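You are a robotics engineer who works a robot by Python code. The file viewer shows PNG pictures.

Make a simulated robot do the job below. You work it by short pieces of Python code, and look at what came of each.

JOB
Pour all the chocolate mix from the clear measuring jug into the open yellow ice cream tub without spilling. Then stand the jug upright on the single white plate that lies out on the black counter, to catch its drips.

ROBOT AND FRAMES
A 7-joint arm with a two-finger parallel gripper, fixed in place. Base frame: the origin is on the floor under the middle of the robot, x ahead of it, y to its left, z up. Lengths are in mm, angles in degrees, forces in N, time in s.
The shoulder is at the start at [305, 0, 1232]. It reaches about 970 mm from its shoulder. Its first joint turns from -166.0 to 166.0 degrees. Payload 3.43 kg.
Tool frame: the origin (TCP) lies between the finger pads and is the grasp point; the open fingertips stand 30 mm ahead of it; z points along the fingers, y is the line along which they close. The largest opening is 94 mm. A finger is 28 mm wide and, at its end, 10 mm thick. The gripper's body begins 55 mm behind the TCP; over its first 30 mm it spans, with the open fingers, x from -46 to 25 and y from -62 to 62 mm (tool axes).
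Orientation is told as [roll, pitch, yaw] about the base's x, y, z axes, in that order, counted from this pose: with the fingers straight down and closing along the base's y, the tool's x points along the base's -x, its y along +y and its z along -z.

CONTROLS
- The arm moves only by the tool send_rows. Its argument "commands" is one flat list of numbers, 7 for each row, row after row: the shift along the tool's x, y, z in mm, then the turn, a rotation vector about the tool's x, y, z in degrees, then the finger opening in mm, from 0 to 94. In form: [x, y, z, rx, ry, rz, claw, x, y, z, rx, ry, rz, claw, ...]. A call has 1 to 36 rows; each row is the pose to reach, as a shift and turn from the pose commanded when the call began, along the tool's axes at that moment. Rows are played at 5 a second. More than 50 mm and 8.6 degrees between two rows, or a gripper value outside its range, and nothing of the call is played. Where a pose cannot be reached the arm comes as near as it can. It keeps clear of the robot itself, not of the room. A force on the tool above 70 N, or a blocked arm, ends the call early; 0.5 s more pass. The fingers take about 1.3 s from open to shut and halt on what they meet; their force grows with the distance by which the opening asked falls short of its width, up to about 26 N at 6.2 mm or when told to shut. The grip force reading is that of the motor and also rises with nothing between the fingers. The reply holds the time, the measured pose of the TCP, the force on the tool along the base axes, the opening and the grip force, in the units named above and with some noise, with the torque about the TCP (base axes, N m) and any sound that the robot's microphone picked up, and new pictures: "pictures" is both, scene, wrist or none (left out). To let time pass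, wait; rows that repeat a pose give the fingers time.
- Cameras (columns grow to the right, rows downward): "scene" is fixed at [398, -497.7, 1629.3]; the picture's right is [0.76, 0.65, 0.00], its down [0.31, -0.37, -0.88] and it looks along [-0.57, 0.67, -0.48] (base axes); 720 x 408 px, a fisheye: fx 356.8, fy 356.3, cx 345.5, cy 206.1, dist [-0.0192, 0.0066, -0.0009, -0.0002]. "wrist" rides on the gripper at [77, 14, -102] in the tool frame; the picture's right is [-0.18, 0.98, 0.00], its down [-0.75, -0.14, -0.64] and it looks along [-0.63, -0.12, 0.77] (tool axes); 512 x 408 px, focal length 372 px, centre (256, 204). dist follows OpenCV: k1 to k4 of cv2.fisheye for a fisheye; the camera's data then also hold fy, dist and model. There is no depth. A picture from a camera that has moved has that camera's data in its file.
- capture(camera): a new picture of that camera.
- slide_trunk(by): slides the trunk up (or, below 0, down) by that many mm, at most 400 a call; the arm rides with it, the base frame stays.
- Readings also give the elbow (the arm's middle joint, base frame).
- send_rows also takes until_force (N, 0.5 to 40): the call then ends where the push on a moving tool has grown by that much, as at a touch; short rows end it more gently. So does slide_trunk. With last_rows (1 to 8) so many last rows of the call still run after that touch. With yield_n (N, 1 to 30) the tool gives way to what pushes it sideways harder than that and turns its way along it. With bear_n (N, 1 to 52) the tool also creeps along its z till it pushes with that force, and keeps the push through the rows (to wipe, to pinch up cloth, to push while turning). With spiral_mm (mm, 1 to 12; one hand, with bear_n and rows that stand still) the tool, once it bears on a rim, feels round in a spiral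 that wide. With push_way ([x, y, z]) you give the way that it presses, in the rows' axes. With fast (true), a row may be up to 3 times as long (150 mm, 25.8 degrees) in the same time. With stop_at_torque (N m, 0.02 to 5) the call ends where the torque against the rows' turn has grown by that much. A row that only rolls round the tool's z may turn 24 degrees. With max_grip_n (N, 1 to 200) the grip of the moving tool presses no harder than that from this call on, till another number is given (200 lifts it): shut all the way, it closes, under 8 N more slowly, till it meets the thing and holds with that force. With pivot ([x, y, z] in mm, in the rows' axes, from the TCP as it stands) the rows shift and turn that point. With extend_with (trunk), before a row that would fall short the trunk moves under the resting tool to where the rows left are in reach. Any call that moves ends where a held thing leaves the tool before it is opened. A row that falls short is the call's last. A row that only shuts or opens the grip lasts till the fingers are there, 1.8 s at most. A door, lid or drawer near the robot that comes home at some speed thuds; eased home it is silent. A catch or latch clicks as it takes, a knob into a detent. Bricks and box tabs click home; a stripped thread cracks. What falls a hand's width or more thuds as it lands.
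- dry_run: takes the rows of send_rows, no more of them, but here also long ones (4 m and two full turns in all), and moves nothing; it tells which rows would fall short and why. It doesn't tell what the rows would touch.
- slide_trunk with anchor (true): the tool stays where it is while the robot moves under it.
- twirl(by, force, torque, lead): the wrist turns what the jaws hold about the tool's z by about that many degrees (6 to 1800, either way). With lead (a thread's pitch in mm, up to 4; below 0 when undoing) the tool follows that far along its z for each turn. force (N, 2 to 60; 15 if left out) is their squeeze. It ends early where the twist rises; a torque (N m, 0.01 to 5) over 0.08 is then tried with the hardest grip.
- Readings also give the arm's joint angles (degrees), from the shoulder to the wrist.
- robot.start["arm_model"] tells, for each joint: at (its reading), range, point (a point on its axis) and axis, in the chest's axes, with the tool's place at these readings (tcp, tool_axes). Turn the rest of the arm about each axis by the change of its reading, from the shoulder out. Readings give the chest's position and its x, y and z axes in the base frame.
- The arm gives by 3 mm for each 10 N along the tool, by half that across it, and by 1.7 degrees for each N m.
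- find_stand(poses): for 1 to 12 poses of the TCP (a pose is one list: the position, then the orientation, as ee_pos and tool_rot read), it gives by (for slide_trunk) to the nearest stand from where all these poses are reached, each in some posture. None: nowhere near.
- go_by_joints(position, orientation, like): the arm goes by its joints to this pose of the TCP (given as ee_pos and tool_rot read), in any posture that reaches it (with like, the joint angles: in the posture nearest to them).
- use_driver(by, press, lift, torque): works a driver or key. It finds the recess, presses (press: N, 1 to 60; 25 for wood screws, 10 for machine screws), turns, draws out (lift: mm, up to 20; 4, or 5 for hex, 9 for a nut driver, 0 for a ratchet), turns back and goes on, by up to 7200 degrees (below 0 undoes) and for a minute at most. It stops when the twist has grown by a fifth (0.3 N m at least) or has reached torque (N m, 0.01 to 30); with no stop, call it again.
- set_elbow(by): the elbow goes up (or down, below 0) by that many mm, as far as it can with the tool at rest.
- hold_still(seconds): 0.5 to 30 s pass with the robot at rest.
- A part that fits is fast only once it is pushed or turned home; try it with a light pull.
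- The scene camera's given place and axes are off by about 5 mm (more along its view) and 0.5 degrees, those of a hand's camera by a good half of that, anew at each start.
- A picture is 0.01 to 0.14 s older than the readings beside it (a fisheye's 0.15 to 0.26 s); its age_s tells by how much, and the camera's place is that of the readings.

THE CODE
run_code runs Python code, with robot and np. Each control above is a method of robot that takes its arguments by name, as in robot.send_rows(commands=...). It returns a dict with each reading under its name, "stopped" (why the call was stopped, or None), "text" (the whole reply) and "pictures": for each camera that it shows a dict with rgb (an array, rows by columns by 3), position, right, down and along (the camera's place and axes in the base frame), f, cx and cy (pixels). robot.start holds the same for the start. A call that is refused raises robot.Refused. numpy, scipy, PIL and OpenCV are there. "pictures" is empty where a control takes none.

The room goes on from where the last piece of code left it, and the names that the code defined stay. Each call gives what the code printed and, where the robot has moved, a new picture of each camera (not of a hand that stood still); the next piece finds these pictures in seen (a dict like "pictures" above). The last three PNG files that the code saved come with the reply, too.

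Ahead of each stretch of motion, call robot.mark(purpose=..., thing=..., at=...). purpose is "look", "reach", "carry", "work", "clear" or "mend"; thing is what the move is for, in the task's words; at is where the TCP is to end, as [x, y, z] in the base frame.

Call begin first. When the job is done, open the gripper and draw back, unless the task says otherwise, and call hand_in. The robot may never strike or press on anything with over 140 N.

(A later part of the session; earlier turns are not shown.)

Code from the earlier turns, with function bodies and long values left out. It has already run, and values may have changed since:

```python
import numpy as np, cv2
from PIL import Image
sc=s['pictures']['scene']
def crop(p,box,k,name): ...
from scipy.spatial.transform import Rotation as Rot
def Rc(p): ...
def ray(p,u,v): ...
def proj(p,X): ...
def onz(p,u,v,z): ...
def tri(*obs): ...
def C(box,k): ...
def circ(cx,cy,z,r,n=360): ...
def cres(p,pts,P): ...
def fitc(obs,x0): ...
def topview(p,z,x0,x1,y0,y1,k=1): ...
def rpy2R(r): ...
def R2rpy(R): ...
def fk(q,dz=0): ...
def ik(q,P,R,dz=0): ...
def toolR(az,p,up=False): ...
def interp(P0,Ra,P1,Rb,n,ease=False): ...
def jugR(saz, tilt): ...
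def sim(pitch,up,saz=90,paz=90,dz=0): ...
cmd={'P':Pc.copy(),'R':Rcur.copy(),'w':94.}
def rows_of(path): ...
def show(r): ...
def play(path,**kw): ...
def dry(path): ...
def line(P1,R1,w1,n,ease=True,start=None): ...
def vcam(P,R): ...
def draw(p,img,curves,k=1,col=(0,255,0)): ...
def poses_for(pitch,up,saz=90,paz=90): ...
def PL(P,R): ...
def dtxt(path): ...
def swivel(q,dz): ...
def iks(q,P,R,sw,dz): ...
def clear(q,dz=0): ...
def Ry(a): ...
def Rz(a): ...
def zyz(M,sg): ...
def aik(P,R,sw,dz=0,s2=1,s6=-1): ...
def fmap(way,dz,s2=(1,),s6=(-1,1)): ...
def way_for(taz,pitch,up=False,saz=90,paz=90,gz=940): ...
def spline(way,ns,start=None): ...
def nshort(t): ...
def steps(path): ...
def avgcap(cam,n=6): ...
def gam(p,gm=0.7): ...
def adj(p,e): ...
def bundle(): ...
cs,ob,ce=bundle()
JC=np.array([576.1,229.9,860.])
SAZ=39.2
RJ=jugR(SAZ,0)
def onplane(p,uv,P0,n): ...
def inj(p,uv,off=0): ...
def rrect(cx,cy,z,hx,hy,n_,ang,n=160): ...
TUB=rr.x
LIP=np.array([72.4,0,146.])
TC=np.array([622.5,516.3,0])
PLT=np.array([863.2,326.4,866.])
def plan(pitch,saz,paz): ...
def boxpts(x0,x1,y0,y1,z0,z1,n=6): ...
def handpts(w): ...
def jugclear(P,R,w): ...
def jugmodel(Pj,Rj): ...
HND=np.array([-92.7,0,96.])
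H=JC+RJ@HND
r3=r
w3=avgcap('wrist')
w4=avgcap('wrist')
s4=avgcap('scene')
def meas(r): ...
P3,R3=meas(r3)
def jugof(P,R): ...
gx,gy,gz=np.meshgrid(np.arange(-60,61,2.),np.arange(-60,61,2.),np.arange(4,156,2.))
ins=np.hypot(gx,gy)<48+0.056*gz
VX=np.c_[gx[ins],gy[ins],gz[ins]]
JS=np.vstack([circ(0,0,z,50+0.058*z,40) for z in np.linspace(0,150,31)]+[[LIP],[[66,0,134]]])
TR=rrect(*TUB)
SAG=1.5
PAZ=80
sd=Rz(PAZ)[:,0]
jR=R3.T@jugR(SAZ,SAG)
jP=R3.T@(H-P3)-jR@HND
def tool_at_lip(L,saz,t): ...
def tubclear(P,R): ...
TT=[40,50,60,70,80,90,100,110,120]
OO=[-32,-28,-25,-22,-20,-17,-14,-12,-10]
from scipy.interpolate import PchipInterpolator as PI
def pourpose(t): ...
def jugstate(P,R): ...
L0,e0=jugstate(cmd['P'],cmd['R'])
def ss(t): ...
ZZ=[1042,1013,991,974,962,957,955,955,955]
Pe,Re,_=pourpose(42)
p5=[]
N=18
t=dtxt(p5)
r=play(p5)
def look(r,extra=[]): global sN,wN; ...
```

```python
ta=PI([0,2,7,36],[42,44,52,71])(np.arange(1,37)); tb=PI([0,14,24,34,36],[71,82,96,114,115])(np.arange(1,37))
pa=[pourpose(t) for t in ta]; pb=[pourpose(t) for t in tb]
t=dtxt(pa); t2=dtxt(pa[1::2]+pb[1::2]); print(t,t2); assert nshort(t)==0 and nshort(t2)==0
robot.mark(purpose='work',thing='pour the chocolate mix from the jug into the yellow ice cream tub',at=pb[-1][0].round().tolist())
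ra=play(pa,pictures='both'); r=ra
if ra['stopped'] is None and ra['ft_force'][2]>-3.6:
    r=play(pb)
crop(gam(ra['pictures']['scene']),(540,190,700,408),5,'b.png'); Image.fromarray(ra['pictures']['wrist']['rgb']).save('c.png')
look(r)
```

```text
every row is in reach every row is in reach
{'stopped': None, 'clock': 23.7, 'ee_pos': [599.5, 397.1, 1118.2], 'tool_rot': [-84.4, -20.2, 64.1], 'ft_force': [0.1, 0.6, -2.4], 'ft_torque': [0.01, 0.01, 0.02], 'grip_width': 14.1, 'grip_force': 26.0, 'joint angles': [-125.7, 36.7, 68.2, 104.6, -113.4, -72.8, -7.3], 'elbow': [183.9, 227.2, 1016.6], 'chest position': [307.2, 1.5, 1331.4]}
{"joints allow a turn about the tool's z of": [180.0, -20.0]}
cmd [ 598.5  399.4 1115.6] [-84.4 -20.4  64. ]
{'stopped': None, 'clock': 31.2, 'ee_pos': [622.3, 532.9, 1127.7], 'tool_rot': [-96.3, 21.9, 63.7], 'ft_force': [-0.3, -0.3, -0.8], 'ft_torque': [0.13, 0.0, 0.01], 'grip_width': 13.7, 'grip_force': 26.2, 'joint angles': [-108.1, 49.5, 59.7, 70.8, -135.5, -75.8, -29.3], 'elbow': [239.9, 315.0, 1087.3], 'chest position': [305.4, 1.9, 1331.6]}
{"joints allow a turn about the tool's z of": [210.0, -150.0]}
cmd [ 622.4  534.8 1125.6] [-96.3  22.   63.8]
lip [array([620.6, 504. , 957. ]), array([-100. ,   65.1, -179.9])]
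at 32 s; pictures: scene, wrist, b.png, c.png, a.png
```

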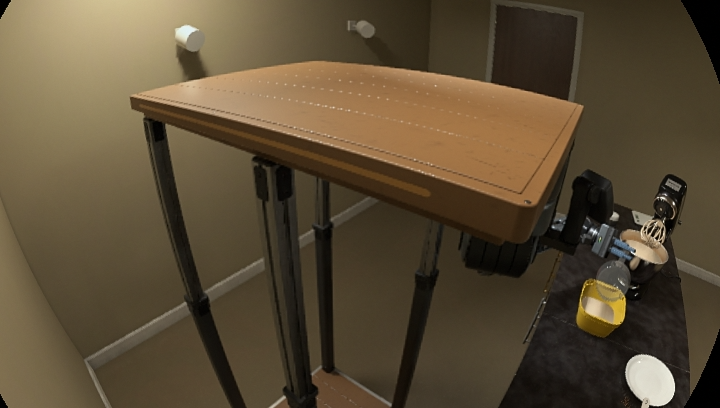

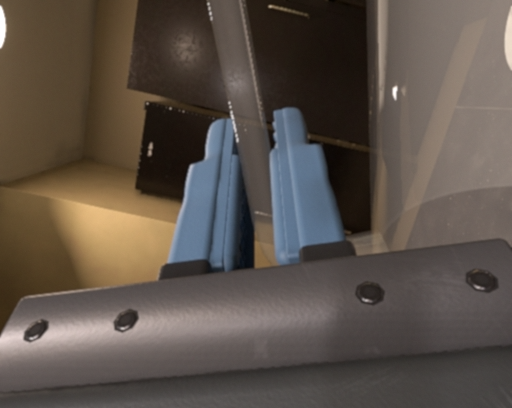

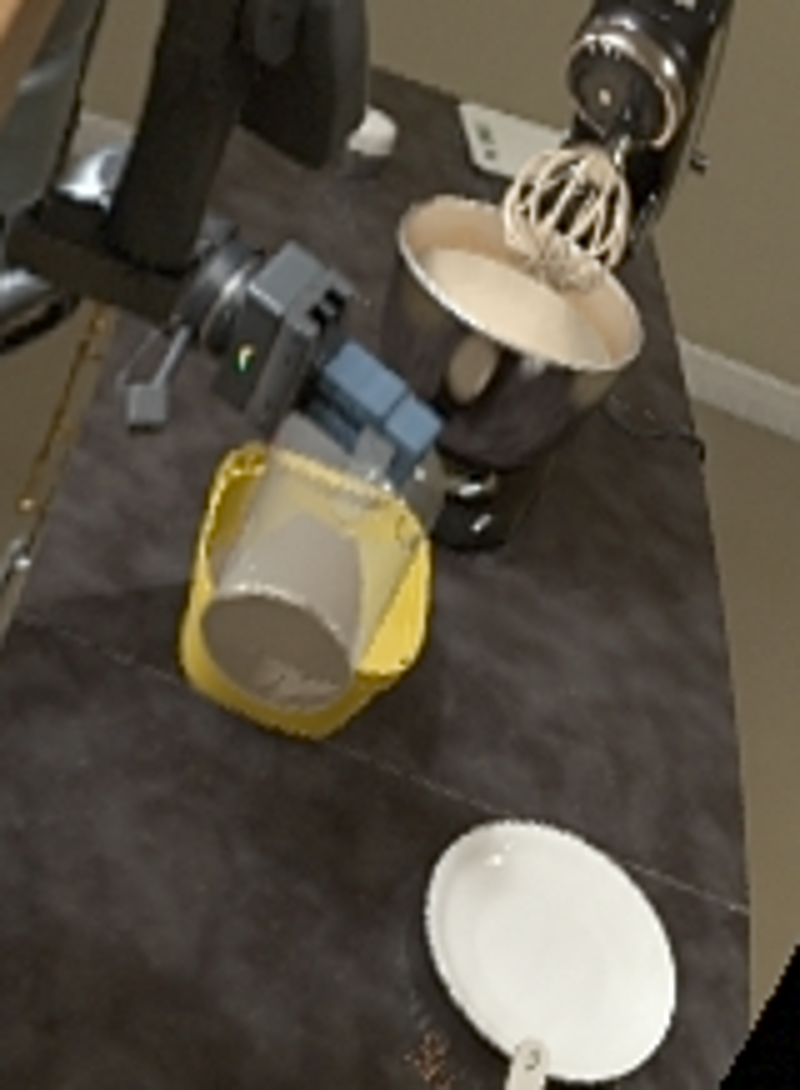

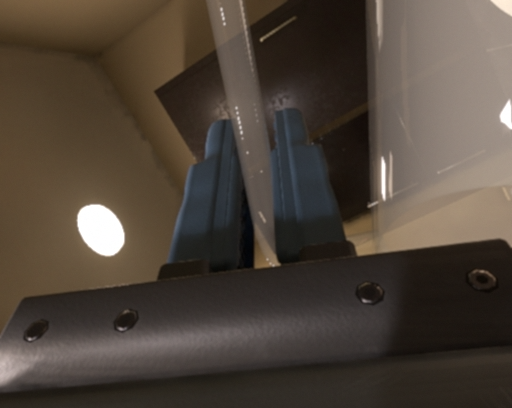

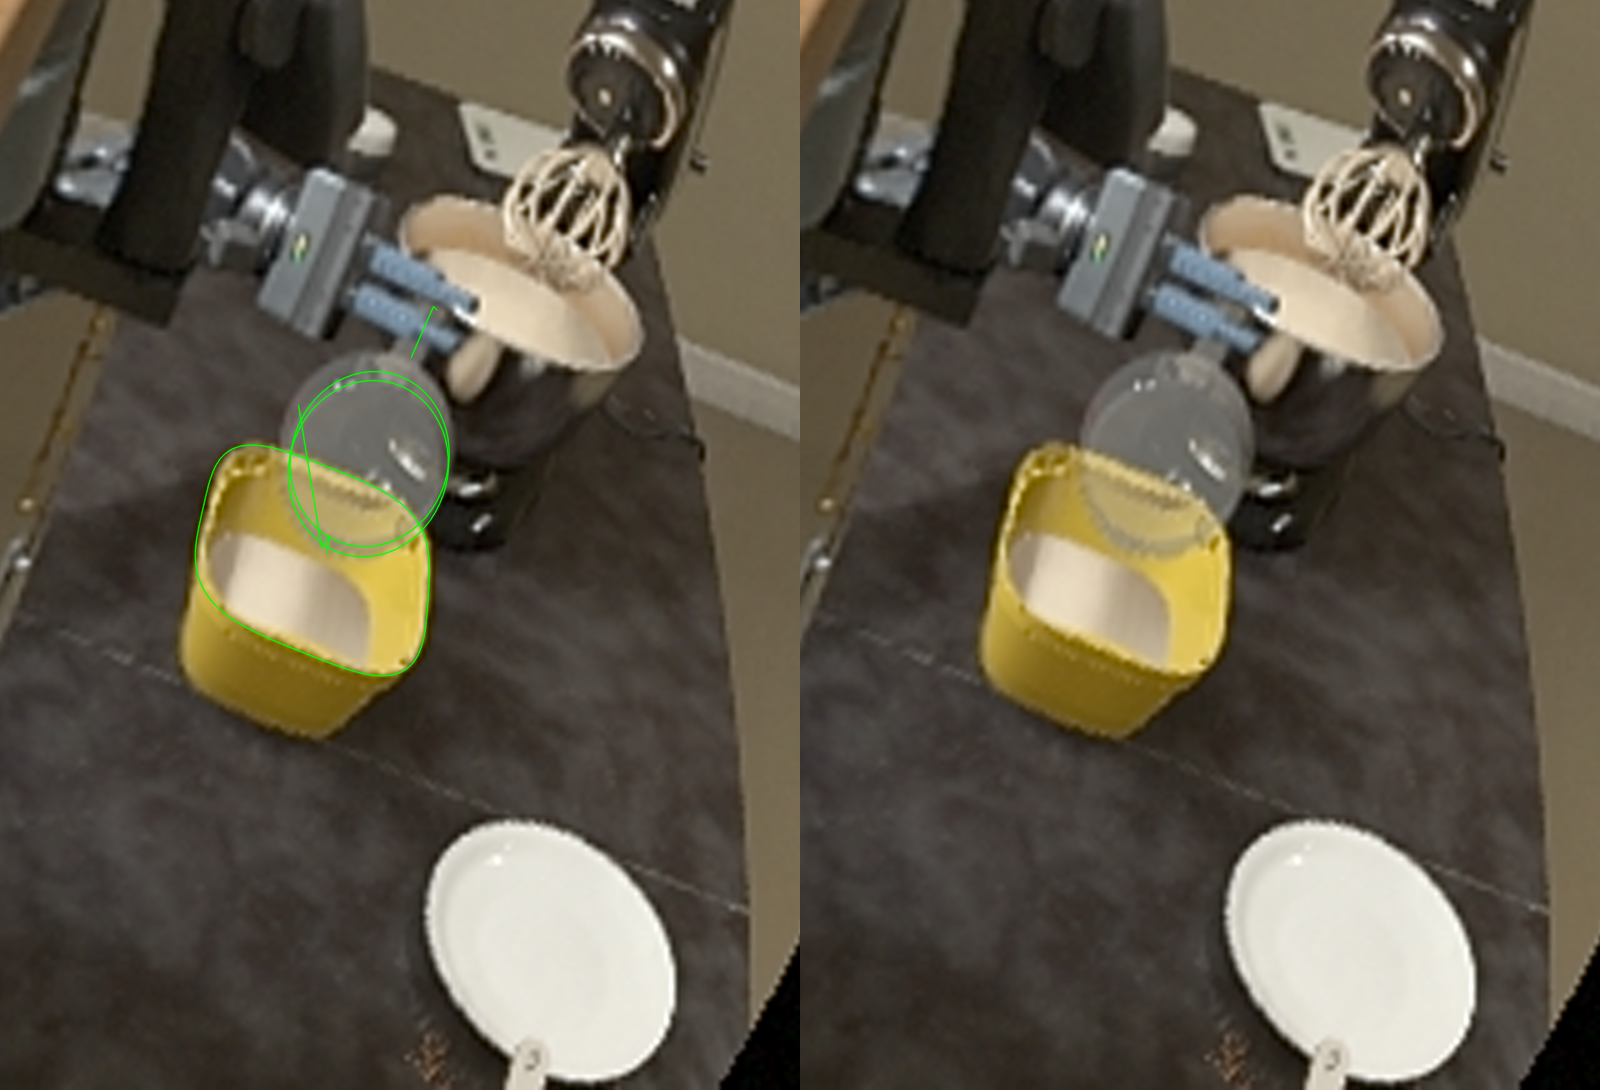

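```python
rh=robot.hold_still(seconds=4); show(rh)
s5=avgcap('scene'); crop(gam(s5,.8),(560,235,660,345),9,'a.png')
w5=avgcap('wrist',3)
Image.fromarray(np.hstack([cv2.resize(gam(w)[:270,180:420],None,fx=2,fy=2,interpolation=cv2.INTER_CUBIC) for w in (w3,w4,w5)])).save('b.png')
print('swivel',swivel(np.array(rh['joint angles']),100))
jR0=R3.T@jugR(SAZ,0.3); jP0=R3.T@(H-P3)-jR0@HND
def tool_at_base(B,saz,t=0): R=jugR(saz,t)@jR0.T; return (np.array(B)-R@jP0,R,0)
SPOON=np.linspace([835.4,207.7,919.4],[778,143,915],20)
for paz in (35,45,55):
    P,R,_=tool_at_base(PLT,paz); hp={k:X@R.T+P for k,X in handpts(32).items()}
    print(paz,P.round(),{k:(round(np.linalg.norm(X[:,None]-SPOON[None],axis=2).min()),round(np.linalg.norm(X[:,None,:2]-TR[None,:,:2],axis=2).min()),round(X[:,2].min()),round(np.linalg.norm(X[:,:2]-PLT[:2],axis=1).min())) for k,X in hp.items()})
    for back in (0,55):
      for sw in (20,40,60):
        Pb=P-R[:,2]*back; q,E,why=aik(Pb,R,sw,100); X=np.linspace(E,Pb-205*R[:,2],20); print('   ',back,sw,q.round(),E.round(),X[-1].round(),why,round(np.linalg.norm(X[:,None]-TR[None],axis=2).min()))
```

```text
{'stopped': None, 'clock': 35.5, 'ee_pos': [622.2, 532.9, 1127.9], 'tool_rot': [-96.4, 21.8, 63.8], 'ft_force': [-0.5, 0.6, -2.1], 'ft_torque': [0.12, -0.09, 0.03], 'grip_width': 13.7, 'grip_force': 26.5, 'joint angles': [-108.1, 49.5, 59.7, 70.9, -135.5, -75.7, -29.2], 'elbow': [239.9, 315.0, 1087.3], 'chest position': [305.4, 1.9, 1331.6]}
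{'mean force': [0.08, -0.03, -1.51]}
swivel 44.15367197761947
35 [784. 275. 966.] {'fing': (66, 122, 945, 64), 'body': (149, 90, 955, 56), 'cam': (182, 20, 884, 113)}
    0 20 [-74.  30.  37.  76. -93. -94.  82.] [391. 211. 997.] [ 670.  437. 1019.]  74
    0 40 [ -87.   39.   64.   76. -109.  -82.   85.] [ 356.  263. 1028.] [ 670.  437. 1019.]  77
    0 60 [ -91.   50.   84.   76. -125.  -70.   91.] [ 338.  312. 1075.] [ 670.  437. 1019.]  79
    55 20 [ -76.   32.   35.   74.  -94. -100.   83.] [ 383.  230. 1007.] [ 639.  480. 1034.]  84
    55 40 [ -89.   40.   62.   74. -110.  -87.   86.] [ 344.  276. 1037.] [ 639.  480. 1034.]  92
    55 60 [ -94.   51.   82.   74. -126.  -76.   92.] [ 322.  320. 1084.] [ 639.  480. 1034.]  104
45 [794. 262. 966.] {'fing': (56, 134, 945, 64), 'body': (133, 102, 955, 56), 'cam': (165, 32, 884, 113)}
    0 20 [-80.  25.  44.  84. -91. -83.  76.] [367. 189. 979.] [ 654.  402. 1019.]  77
    0 40 [ -93.   36.   71.   84. -105.  -69.   78.] [ 329.  249. 1013.] [ 654.  402. 1019.]  77
    0 60 [ -96.   48.   89.   84. -122.  -56.   85.] [ 311.  305. 1064.] [ 654.  402. 1019.]  77
    55 20 [-84.  26.  43.  85. -92. -89.  76.] [352. 201. 983.] [ 616.  439. 1034.]  84
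    55 40 [ -98.   37.   70.   85. -107.  -75.   78.] [ 307.  256. 1017.] [ 616.  439. 1034.]  88
    55 60 [-101.   49.   88.   85. -123.  -62.   85.] [ 283.  309. 1070.] [ 616.  439. 1034.]  94
55 [806. 251. 966.] {'fing': (49, 147, 945, 64), 'body': (110, 109, 955, 56), 'cam': (146, 50, 884, 113)}
    0 20 [-86.  22.  52.  92. -86. -72.  70.] [347. 169. 966.] [ 644.  364. 1019.]  91
    0 40 [-98.  34.  78.  92. -99. -57.  71.] [ 309.  235. 1002.] [ 644.  364. 1019.]  91
    0 60 [-100.   47.   94.   92. -117.  -43.   77.] [ 293.  298. 1057.] [ 644.  364. 1019.]  91
    55 20 [-93.  22.  53.  94. -88. -78.  70.] [326. 172. 966.] [ 600.  394. 1034.]  93
    55 40 [-106.   34.   78.   94. -101.  -62.   71.] [ 280.  235. 1003.] [ 600.  394. 1034.]  93
    55 60 [-107.   48.   94.   94. -117.  -48.   77.] [ 256.  297. 1060.] [ 600.  394. 1034.]  93
at 36 s; pictures: scene, wrist, a.png, b.png
```

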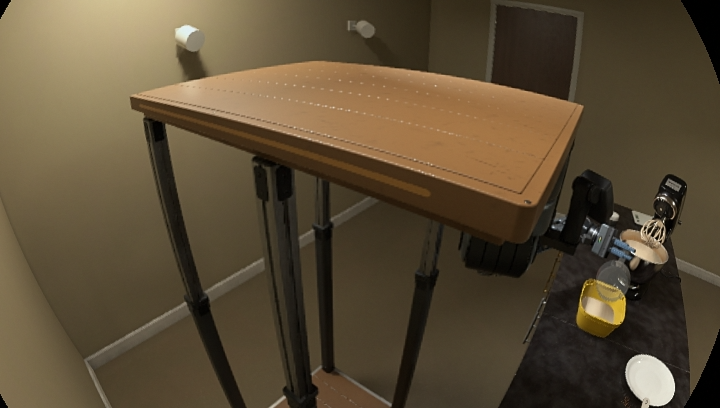

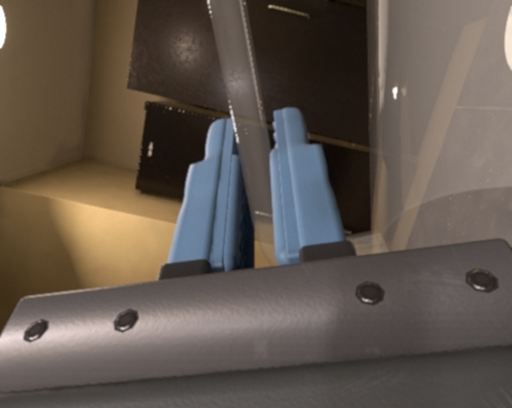

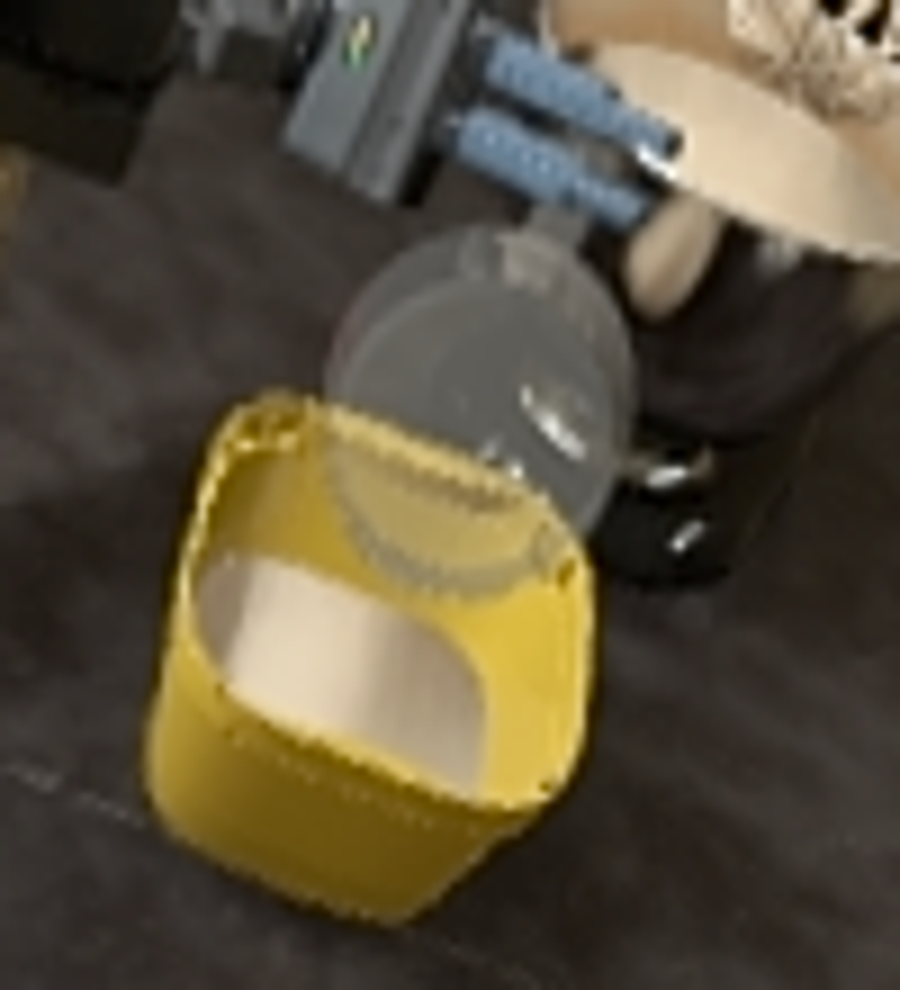

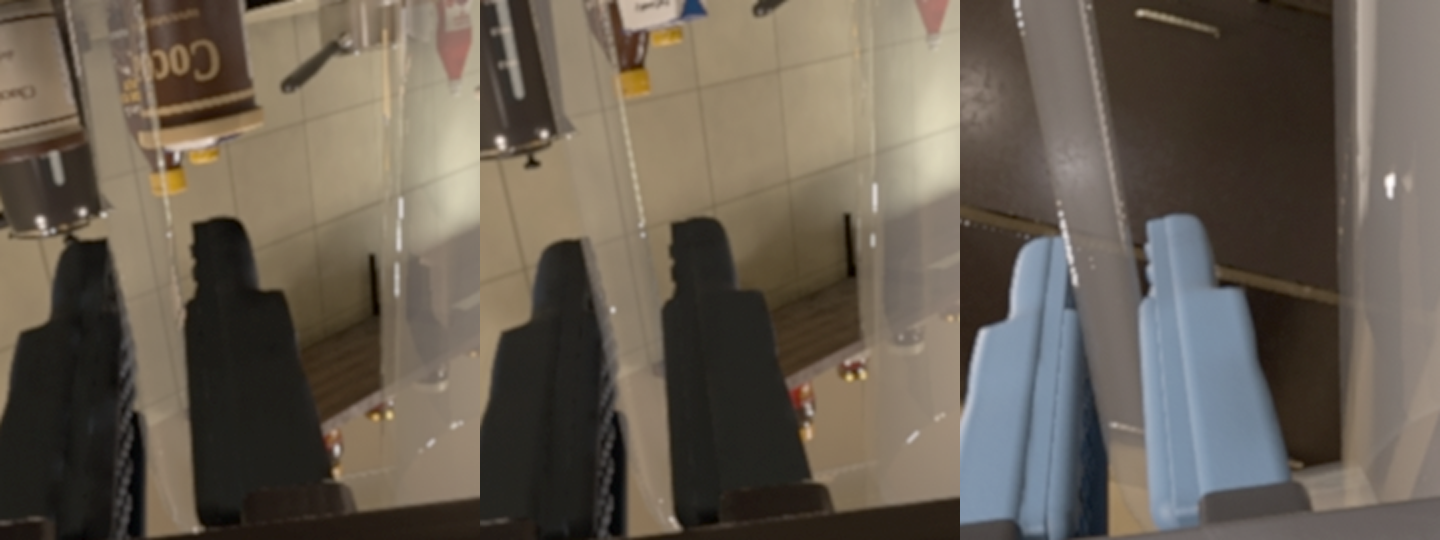

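```python
PAZ2=55; N=30
Ph,Rh,_=tool_at_base(PLT+[0,2,22],PAZ2); Pst=cmd['P'].copy()
from scipy.interpolate import CubicSpline
kn=[0,8,15,22,30]
Pk=CubicSpline(kn,[Pst,[612,425,1140],[680,305,1120],[785,258,1060],Ph],bc_type='clamped')
tk=PI([0,1,8,15,22,24,30],[115,113,74,33,3,1.2,1.2]); ak=PI([0,6,24,30],[80,80,PAZ2,PAZ2])
p6=[(Pk(i),jugR(float(ak(i)),float(tk(i)))@jR.T,0) for i in range(1,N+1)]
for i,(P,R,_) in enumerate(p6):
    Pj,Rj=jugof(P,R); hd=np.linspace([-94,0,30],[-94,0,130],8)@Rj.T+Pj
    print(i+1,P.round(),jugstate(P,R)[0].round(),round(float(tk(i+1))),tubclear(P,R),round(np.linalg.norm(np.vstack([hd,JS@Rj.T+Pj])[:,None]-SPOON[None],axis=2).min()))
Pd=tool_at_base(PLT+[0,2,-6],PAZ2)
print(steps(p6),dtxt(p6+[Pd,(Pd[0]-Rh[:,2]*55,Rh,30),(Pd[0]-Rh[:,2]*110+[0,0,100],Rh,30)]))
q=np.array(rh['joint angles'])
for i,(P,R,_) in enumerate(p6):
    q,e=ik(q,P,R,100)
    if i%5==4: print(q.round(),fk(q,100)[2][3].round())
```

```text
1 [ 622.  532. 1126.] [621. 509. 955.] 113 (60, 103, 955) 295
2 [ 620.  525. 1128.] [621. 512. 955.] 110 (61, 107, 955) 292
3 [ 617.  514. 1130.] [621. 515. 957.] 105 (59, 113, 957) 287
4 [ 614.  500. 1132.] [621. 517. 960.] 99 (53, 121, 960) 281
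5 [ 612.  483. 1135.] [622. 519. 966.] 93 (48, 129, 966) 274
6 [ 611.  465. 1137.] [624. 519. 973.] 86 (44, 132, 973) 267
7 [ 610.  445. 1139.] [627. 517. 982.] 80 (41, 134, 979) 259
8 [ 612.  425. 1140.] [632. 513. 992.] 74 (40, 135, 973) 250
9 [ 616.  405. 1140.] [ 641.  507. 1002.] 68 (39, 136, 968) 239
10 [ 622.  386. 1139.] [ 652.  500. 1013.] 62 (40, 137, 964) 228
11 [ 630.  367. 1137.] [ 667.  493. 1024.] 56 (41, 138, 961) 215
12 [ 640.  349. 1134.] [ 684.  485. 1036.] 50 (42, 134, 959) 201
13 [ 652.  333. 1130.] [ 703.  476. 1047.] 44 (44, 127, 958) 186
14 [ 665.  318. 1125.] [ 724.  466. 1058.] 38 (47, 120, 957) 170
15 [ 680.  305. 1120.] [ 746.  456. 1067.] 33 (52, 114, 957) 153
16 [ 696.  294. 1114.] [ 769.  446. 1076.] 28 (58, 106, 958) 137
17 [ 713.  284. 1107.] [ 792.  436. 1085.] 23 (66, 98, 959) 123
18 [ 729.  276. 1099.] [ 815.  427. 1093.] 17 (77, 90, 960) 111
19 [ 745.  270. 1091.] [ 836.  418. 1099.] 12 (89, 83, 961) 101
20 [ 761.  265. 1081.] [ 854.  409. 1102.] 8 (103, 75, 961) 94
21 [ 774.  261. 1071.] [ 870.  402. 1102.] 5 (115, 68, 958) 87
22 [ 785.  258. 1060.] [ 883.  396. 1097.] 3 (126, 61, 952) 82
23 [ 793.  256. 1048.] [ 892.  392. 1089.] 2 (134, 54, 943) 77
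24 [ 799.  254. 1036.] [ 898.  390. 1078.] 1 (140, 50, 932) 72
25 [ 803.  253. 1024.] [ 902.  389. 1066.] 1 (143, 48, 920) 63
26 [ 805.  253. 1013.] [ 904.  389. 1055.] 1 (144, 47, 909) 56
27 [ 806.  253. 1003.] [ 905.  388. 1045.] 1 (144, 49, 900) 52
28 [807. 253. 995.] [ 906.  388. 1037.] 1 (144, 51, 892) 50
29 [806. 253. 990.] [ 905.  388. 1032.] 1 (144, 52, 887) 50
30 [806. 253. 988.] [ 905.  389. 1031.] 1 (143, 52, 885) 50
(np.float64(20.5), np.float64(6.5)) every row is in reach
[-114.   46.   61.   85. -126.  -74.  -18.] [ 213.  289. 1063.]
[-121.   39.   66.  106. -112.  -72.   -3.] [ 200.  246. 1027.]
[-116.   35.   70.  114. -100.  -70.   19.] [ 231.  236. 1011.]
[-104.   35.   71.  108.  -95.  -65.   46.] [ 284.  245. 1010.]
[-97.  33.  71.  98. -95. -61.  61.] [ 314.  236. 1003.]
[-97.  31.  72.  94. -95. -61.  67.] [317. 224. 994.]
at 36 s; pictures: scene, wrist
```

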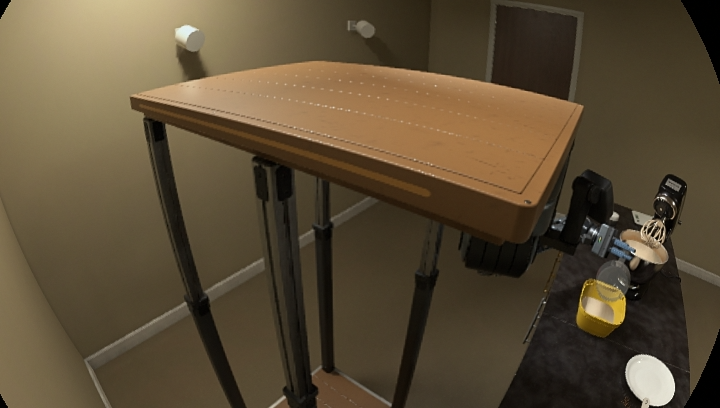

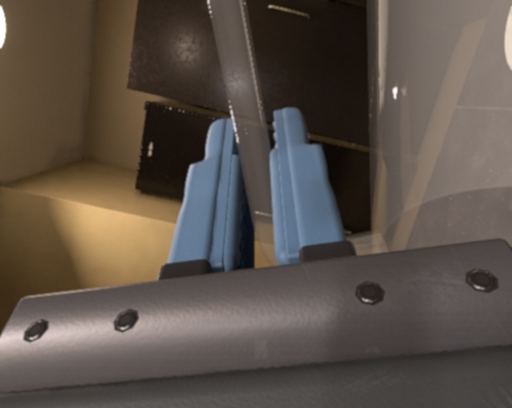

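```python
robot.mark(purpose='carry',thing='clear measuring jug, onto the white plate',at=tool_at_base(PLT,PAZ2)[0].round().tolist())
r=play(p6); r6=r
jP,jR=jP0,jR0
s6=avgcap('scene'); Pj,Rj=jugof(*meas(r)); print(Pj.round(1),jugstate(*meas(r))[1].round(1))
Image.fromarray(np.hstack([draw(cs['s'],gam(s6,.9),jugmodel(Pj,Rj)+[circ(*ob['plate']),circ(863.2,326.4,865,55)],7)[2000:2856,4100:4950],draw(cs['s'],gam(s6,1.3),[],7)[2000:2856,4100:4950]])).save('a.png')
```

```text
{'stopped': None, 'clock': 41.7, 'ee_pos': [806.0, 251.0, 989.9], 'tool_rot': [3.3, -75.0, -38.0], 'ft_force': [-0.6, 0.6, -1.8], 'ft_torque': [-0.09, 0.05, 0.01], 'grip_width': 13.7, 'grip_force': 26.1, 'joint angles': [-97.0, 31.4, 71.8, 95.1, -94.7, -61.2, 65.7], 'elbow': [314.5, 223.8, 994.7], 'chest position': [306.5, 0.1, 1331.6]}
{"joints allow a turn about the tool's z of": [100.0, -240.0]}
cmd [806.3 252.9 988.4] [  3.6 -75.  -38.5]
[862.5 326.6 889.4] [55.3  0.1 -0. ]
at 42 s; pictures: scene, wrist, a.png
```

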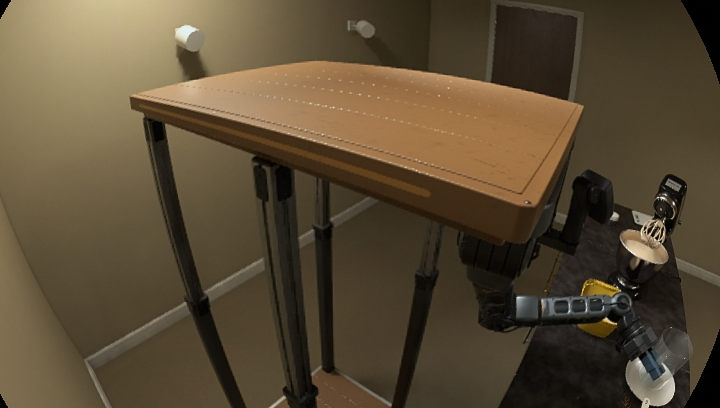

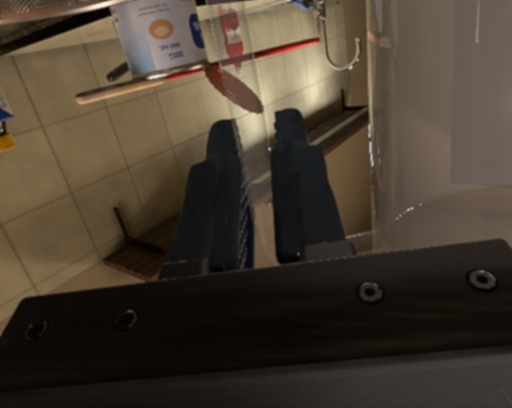

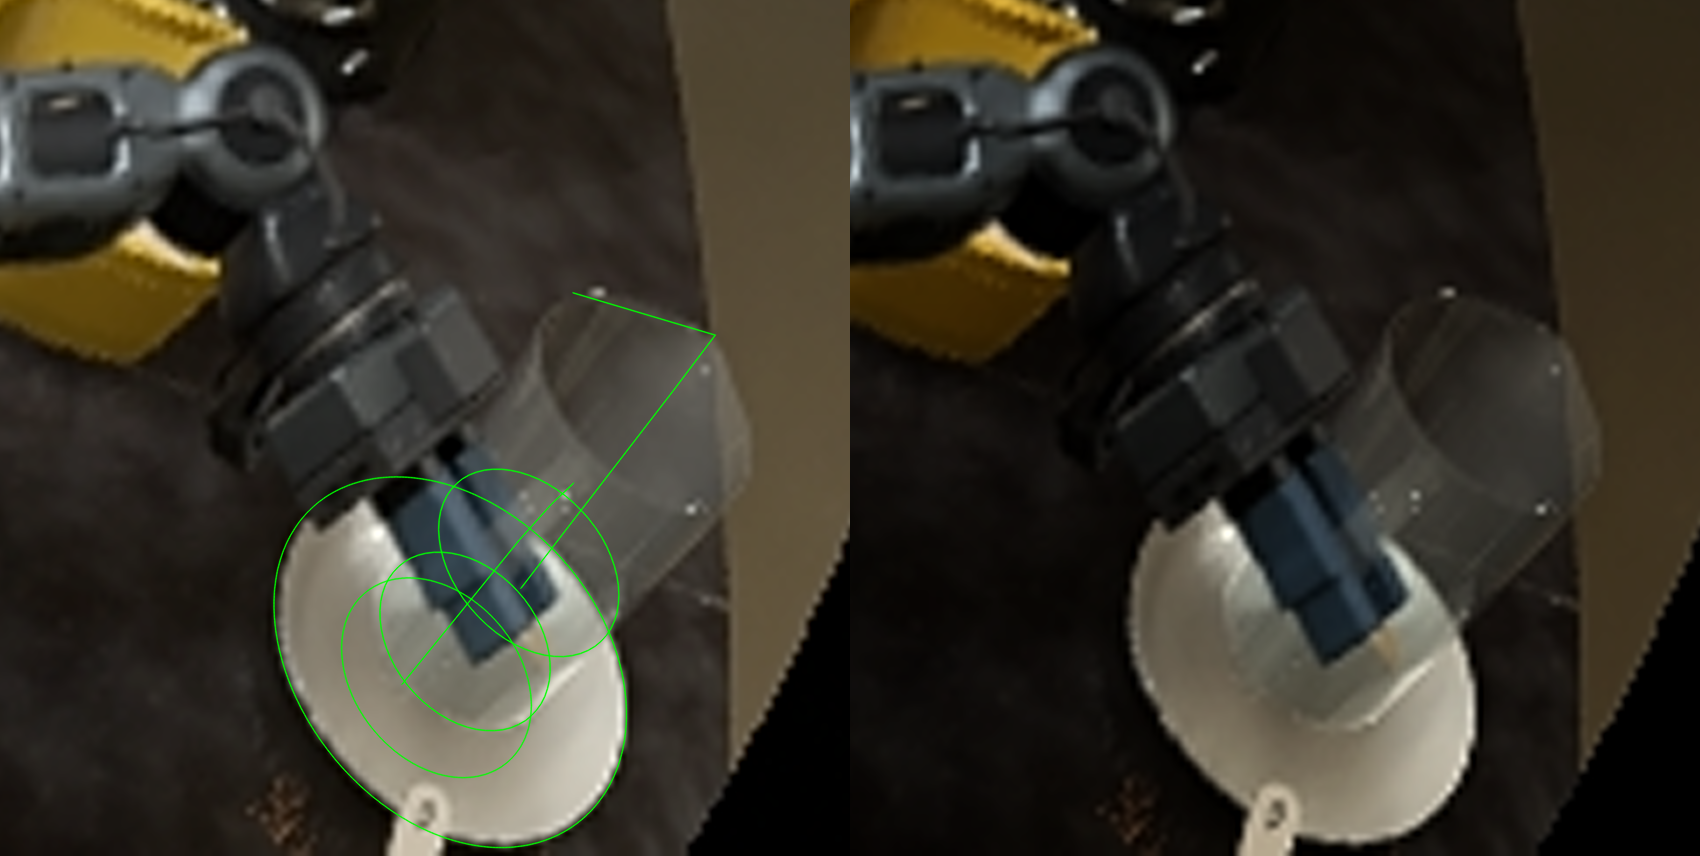

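```python
s7=avgcap('scene',10)
Image.fromarray(np.hstack([cv2.resize(gam(x,1.2)[345:400,625:680],None,fx=14,fy=14,interpolation=cv2.INTER_CUBIC) for x in (s6,s7)])).save('a.png')
print([ (Rj.T@(onz(cs['s'],(4100+u+.5)/7-.5,(2000+v+.5)/7-.5,893)-Pj)).round() for u,v in [(530,632),(543,662)]])
```

```text
[array([ 31., -20.,   4.]), array([ 24., -35.,   4.])]
at 42 s; pictures: a.png
```

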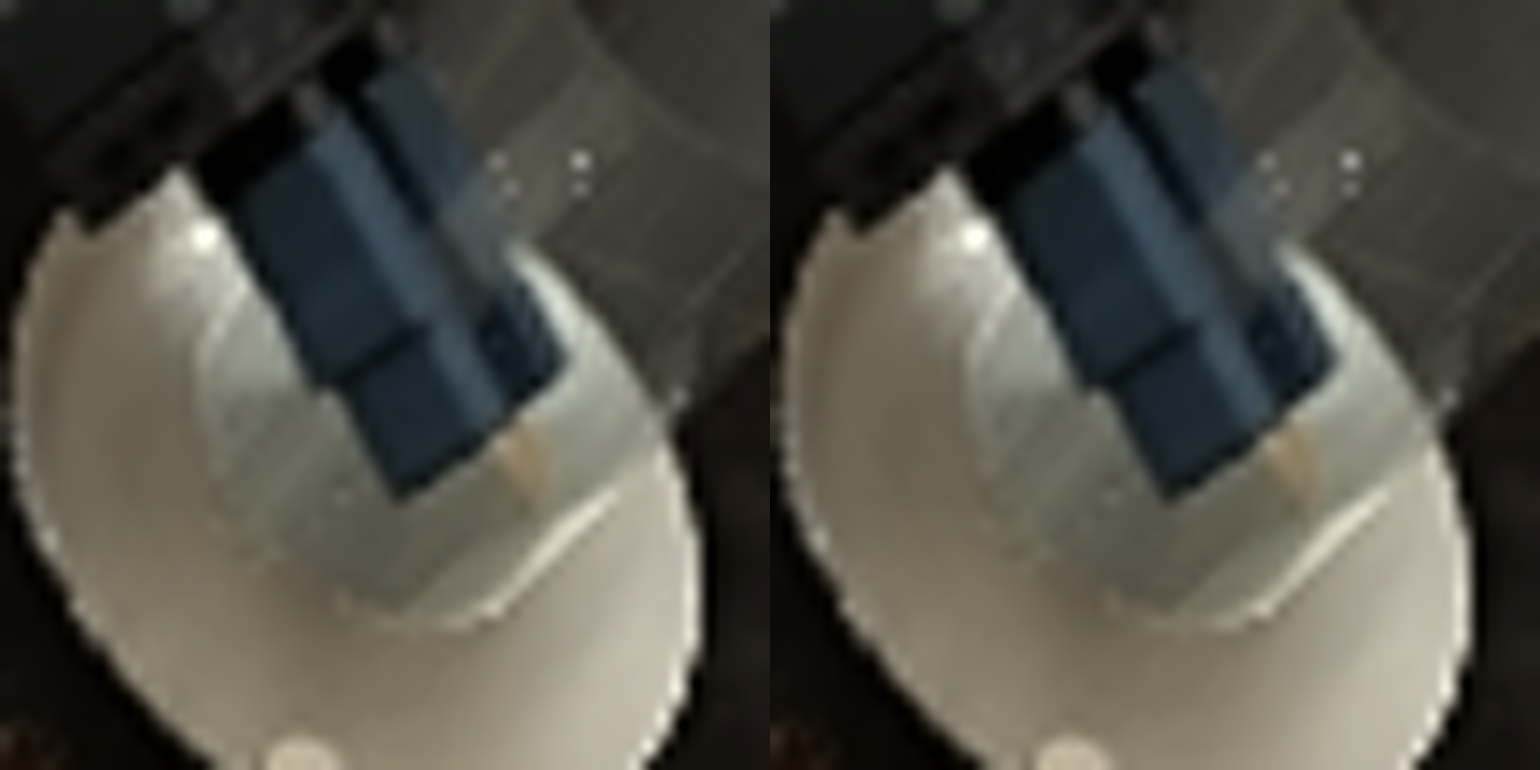

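```python
dzs=np.r_[2,6,10,14,17,19,np.arange(20.2,31,1.2)]
p7=[(cmd['P']+[0.5*min(1,d/15),0,-d],cmd['R'],0) for d in dzs]
robot.mark(purpose='carry',thing='clear measuring jug, onto the white plate',at=tool_at_base(PLT,PAZ2)[0].round().tolist())
Rkeep=cmd['R'].copy()
r=play(p7,until_force=2.0); r7=r; print(r['text'])
s8=avgcap('scene'); Pj,Rj=jugof(*meas(r)); print(Pj.round(1),jugstate(*meas(r))[1].round(1))
Image.fromarray(np.hstack([draw(cs['s'],gam(s8,.9),jugmodel(Pj,Rj)+[circ(*ob['plate']),circ(863.2,326.4,865,55)],7)[2000:2856,4100:4950],draw(cs['s'],gam(s8,1.3),[],7)[2000:2856,4100:4950]])).save('a.png')
```

```text
{'stopped': "stopped in row 11: the force on the tool changed by as much as was asked; the commanded pose now lies on the row's line, as far along as the tool got", 'clock': 44.4, 'ee_pos': [806.0, 252.6, 968.4], 'tool_rot': [3.9, -75.0, -38.6], 'ft_force': [0.1, 0.4, -0.7], 'ft_torque': [-0.05, 0.02, 0.01], 'grip_width': 13.6, 'grip_force': 26.1, 'joint angles': [-97.3, 30.4, 72.7, 92.5, -95.4, -60.8, 69.3], 'elbow': [315.2, 217.8, 989.1], 'chest position': [306.4, 0.1, 1331.7]}
{"joints allow a turn about the tool's z of": [100.0, -260.0], 'stopped in row 11': "the force on the tool changed by as much as was asked; the commanded pose now lies on the row's line, as far along as the tool got"}
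cmd [806.  252.6 968.4] [  3.9 -75.  -38.6]
clock: 44.4
ee_pos: [806.0, 252.6, 968.4]
tool_rot: [3.9, -75.0, -38.6]
ft_force: [0.1, 0.4, -0.7]
ft_torque: [-0.05, 0.02, 0.01]
grip_width: 13.6
grip_force: 26.1
joint angles: [-97.3, 30.4, 72.7, 92.5, -95.4, -60.8, 69.3]
elbow: [315.2, 217.8, 989.1]
joints allow a turn about the tool's z of: [100.0, -260.0]
trunk travel left (down, up): [-447.0, 43.0]
chest position: [306.4, 0.1, 1331.7]
chest axes: [[1.0, 0.0, -0.0013], [0.0, 1.0, -0.0009], [0.0013, 0.0009, 1.0]]
stopped in row 11: the force on the tool changed by as much as was asked; the commanded pose now lies on the row's line, as far along as the tool got
[862.7 328.4 868.2] [55.2 -0.1 -0. ]
at 44 s; pictures: scene, wrist, a.png
```

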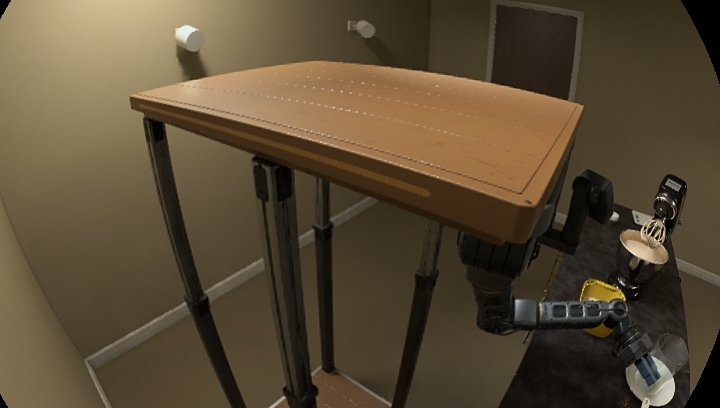

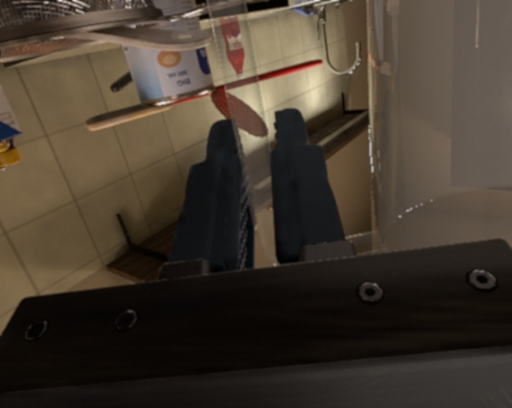

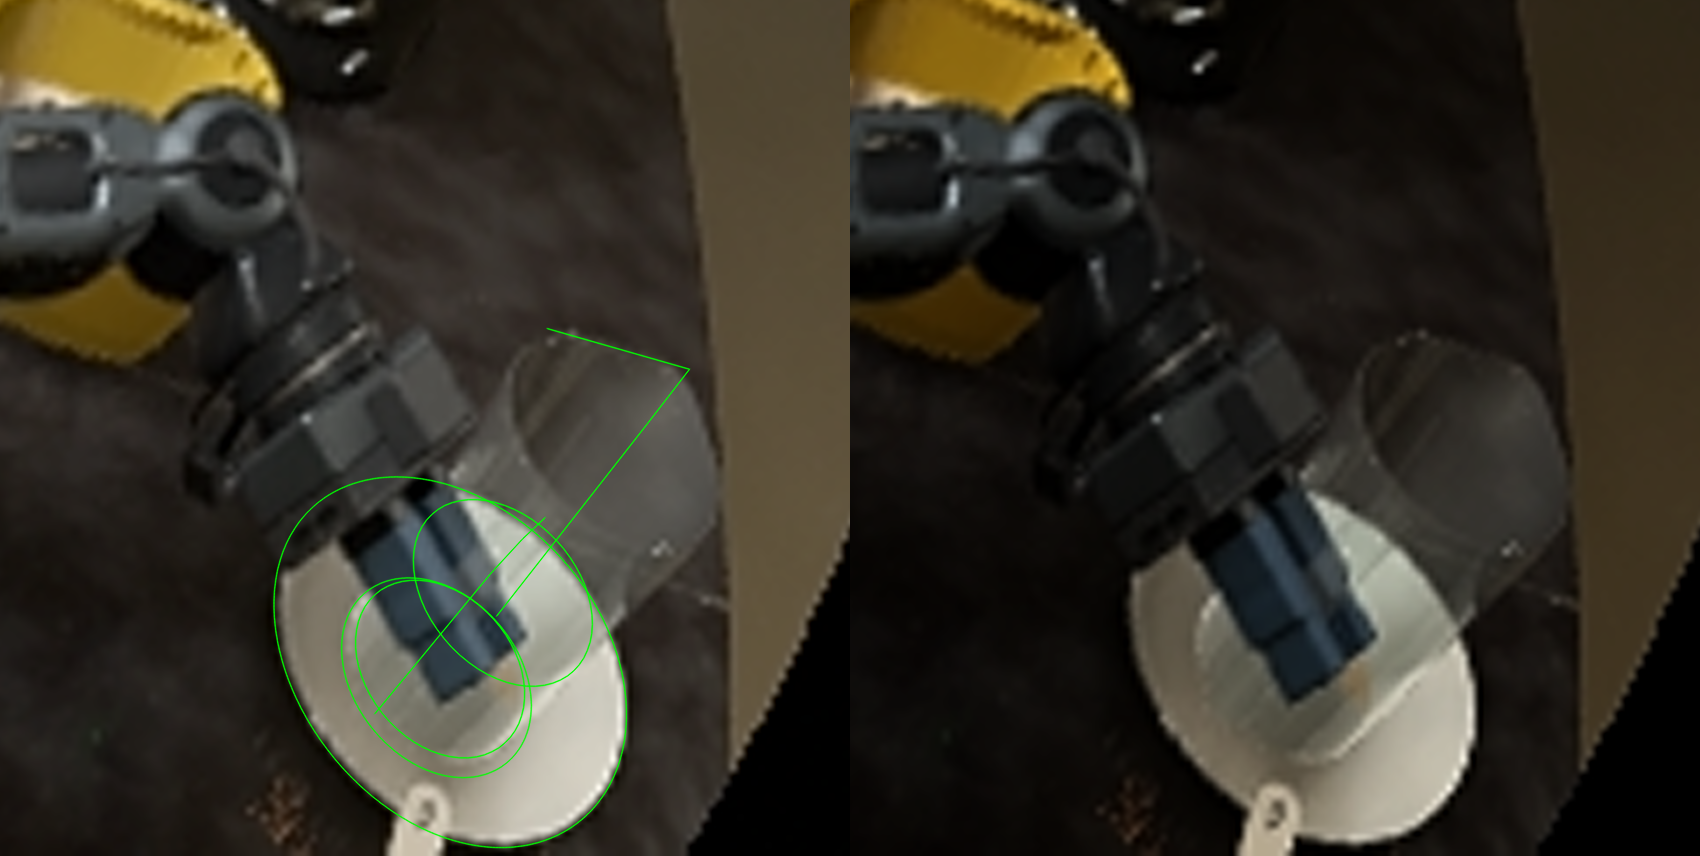

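```python
P0_,R0_=cmd['P'].copy(),cmd['R'].copy()
Pend=P0_-R0_[:,2]*120-R0_[:,1]*30+[0,0,85]; Rend=toolR(-25,33)
p8=[(P0_,R0_,30)]; N=15
for i in range(1,N+1):
    u=ss(i/N); v=ss((i-6)/(N-6))
    p8.append((P0_-R0_[:,2]*120*u+(-R0_[:,1]*30+np.array([0,0,85]))*v,Rot.from_rotvec(Rot.from_matrix(Rend@R0_.T).as_rotvec()*v).as_matrix()@R0_,30))
JC_old=JC.copy(); JC=Pj.copy()
TRW=np.vstack([TR-[0,0,h] for h in (0,20,40,60)])
cl=[(jugclear(*x)[:3],round(np.linalg.norm((np.vstack(list(handpts(30).values()))@x[1].T+x[0])[:,None]-TRW[None],axis=2).min())) for x in p8]; print(cl)
t=dtxt(p8); print(t,steps(p8)); assert nshort(t)==0 and min(c_[1] for c_ in cl)>15 and min(c_[0][0] for c_ in cl)>2
robot.mark(purpose='clear',thing='clear measuring jug',at=Pend.round().tolist())
r=play(p8)
s9=avgcap('scene')
crop(gam(s9,.9),(530,250,710,408),6,'a.png')
w9=avgcap('wrist',3); Image.fromarray(cv2.resize(gam(w9,.8),None,fx=2,fy=2,interpolation=cv2.INTER_CUBIC)[::-1,::-1]).save('b.png')
```

```text
[([7, -4, 58], 48), ([7, -3, 60], 47), ([7, 0, 63], 43), ([8, 6, 69], 38), ([10, 13, 76], 31), ([12, 22, 85], 24), ([13, 33, 95], 18), ([16, 45, 106], 11), ([22, 59, 119], 7), ([30, 75, 133], 12), ([39, 92, 146], 30), ([50, 110, 159], 47), ([63, 126, 172], 66), ([75, 140, 184], 84), ([83, 150, 192], 96), ([86, 154, 195], 101)]
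every row is in reach (np.float64(20.0), np.float64(3.4))
Traceback (most recent call last):
  File "code36", line 11, in <module>
    t=dtxt(p8); print(t,steps(p8)); assert nshort(t)==0 and min(c_[1] for c_ in cl)>15 and min(c_[0][0] for c_ in cl)>2
                                           ^^^^^^^^^^^^^^^^^^^^^^^^^^^^^^^^^^^^^^^^^^^^^^^^^^^^^^^^^^^^^^^^^^^^^^^^^^^^
AssertionError
at 44 s; pictures: scene, wrist
```

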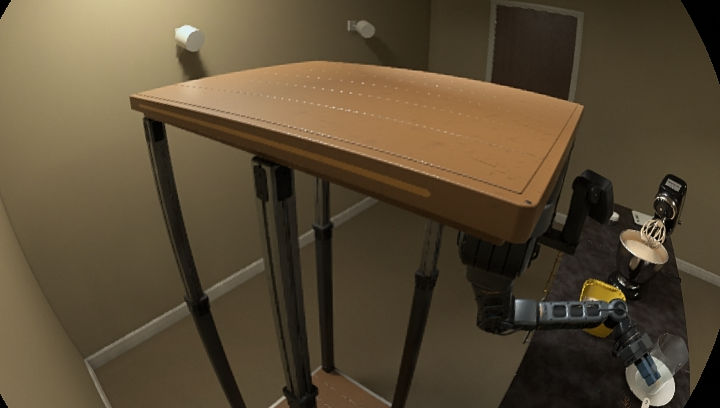

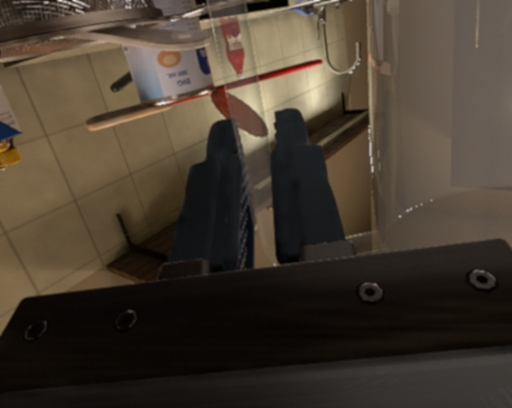

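```python
Hc=P0_+R0_[:,2]*5
p8=[(P0_,R0_,30)]; N=15
for i in range(1,N+1):
    d=120*ss(i/N); v=ss((i-6)/(N-6)); Ra=Rz(22*(1-(1-d/120)**2))@R0_
    p8.append((Hc-Ra[:,2]*(5+d)+np.array([0,0,85])*v,Rot.from_rotvec(Ra[:,1]*np.radians(18*v)).as_matrix()@Ra,30))
cl=[(jugclear(*x)[0],round(np.linalg.norm((np.vstack(list(handpts(30).values()))@x[1].T+x[0])[:,None]-TRW[None],axis=2).min())) for x in p8]; print(cl,p8[-1][1][:,2])
t=dtxt(p8); print(t,steps(p8)); assert nshort(t)==0 and min(c_[1] for c_ in cl)>25 and min(c_[0] for c_ in cl)>2
robot.mark(purpose='clear',thing='clear measuring jug',at=p8[-1][0].round().tolist())
r=play(p8)
s9=avgcap('scene')
Image.fromarray(np.hstack([cv2.resize(gam(x,.9)[240:408,530:710],None,fx=5,fy=5,interpolation=cv2.INTER_CUBIC) for x in (sc,s9)])).save('a.png')
w9=avgcap('wrist',3); Image.fromarray(cv2.resize(gam(w9,.8),None,fx=2,fy=2,interpolation=cv2.INTER_CUBIC)[::-1,::-1]).save('b.png')
Image.fromarray(np.hstack([draw(cs['s'],gam(s9,.9),jugmodel(Pj,Rj)+[circ(*ob['plate'])],7)[2000:2856,4100:4950],draw(cs['s'],gam(s9,1.3),[],7)[2000:2856,4100:4950]])).save('c.png')
```

```text
[(7, 48), (7, 47), (8, 46), (10, 44), (12, 44), (13, 46), (17, 50), (24, 53), (32, 57), (41, 61), (50, 72), (60, 83), (72, 95), (82, 107), (89, 117), (92, 121)] [ 0.82015841 -0.17700025 -0.54406902]
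every row is in reach (np.float64(19.6), np.float64(3.1))
{'stopped': None, 'clock': 48.5, 'ee_pos': [692.5, 276.0, 1084.7], 'tool_rot': [1.9, -56.8, -14.7], 'ft_force': [-0.4, 0.4, -0.7], 'ft_torque': [-0.03, -0.02, 0.0], 'grip_width': 29.7, 'grip_force': 0.1, 'joint angles': [-115.8, 32.0, 75.4, 128.3, -63.8, -76.1, 21.9], 'elbow': [240.3, 216.7, 996.2], 'chest position': [306.2, 0.0, 1331.9]}
{"joints allow a turn about the tool's z of": [310.0, -200.0]}
cmd [ 692.1  276.1 1084.4] [  1.9 -57.  -14.4]
at 48 s; pictures: scene, wrist, a.png, b.png, c.png
```

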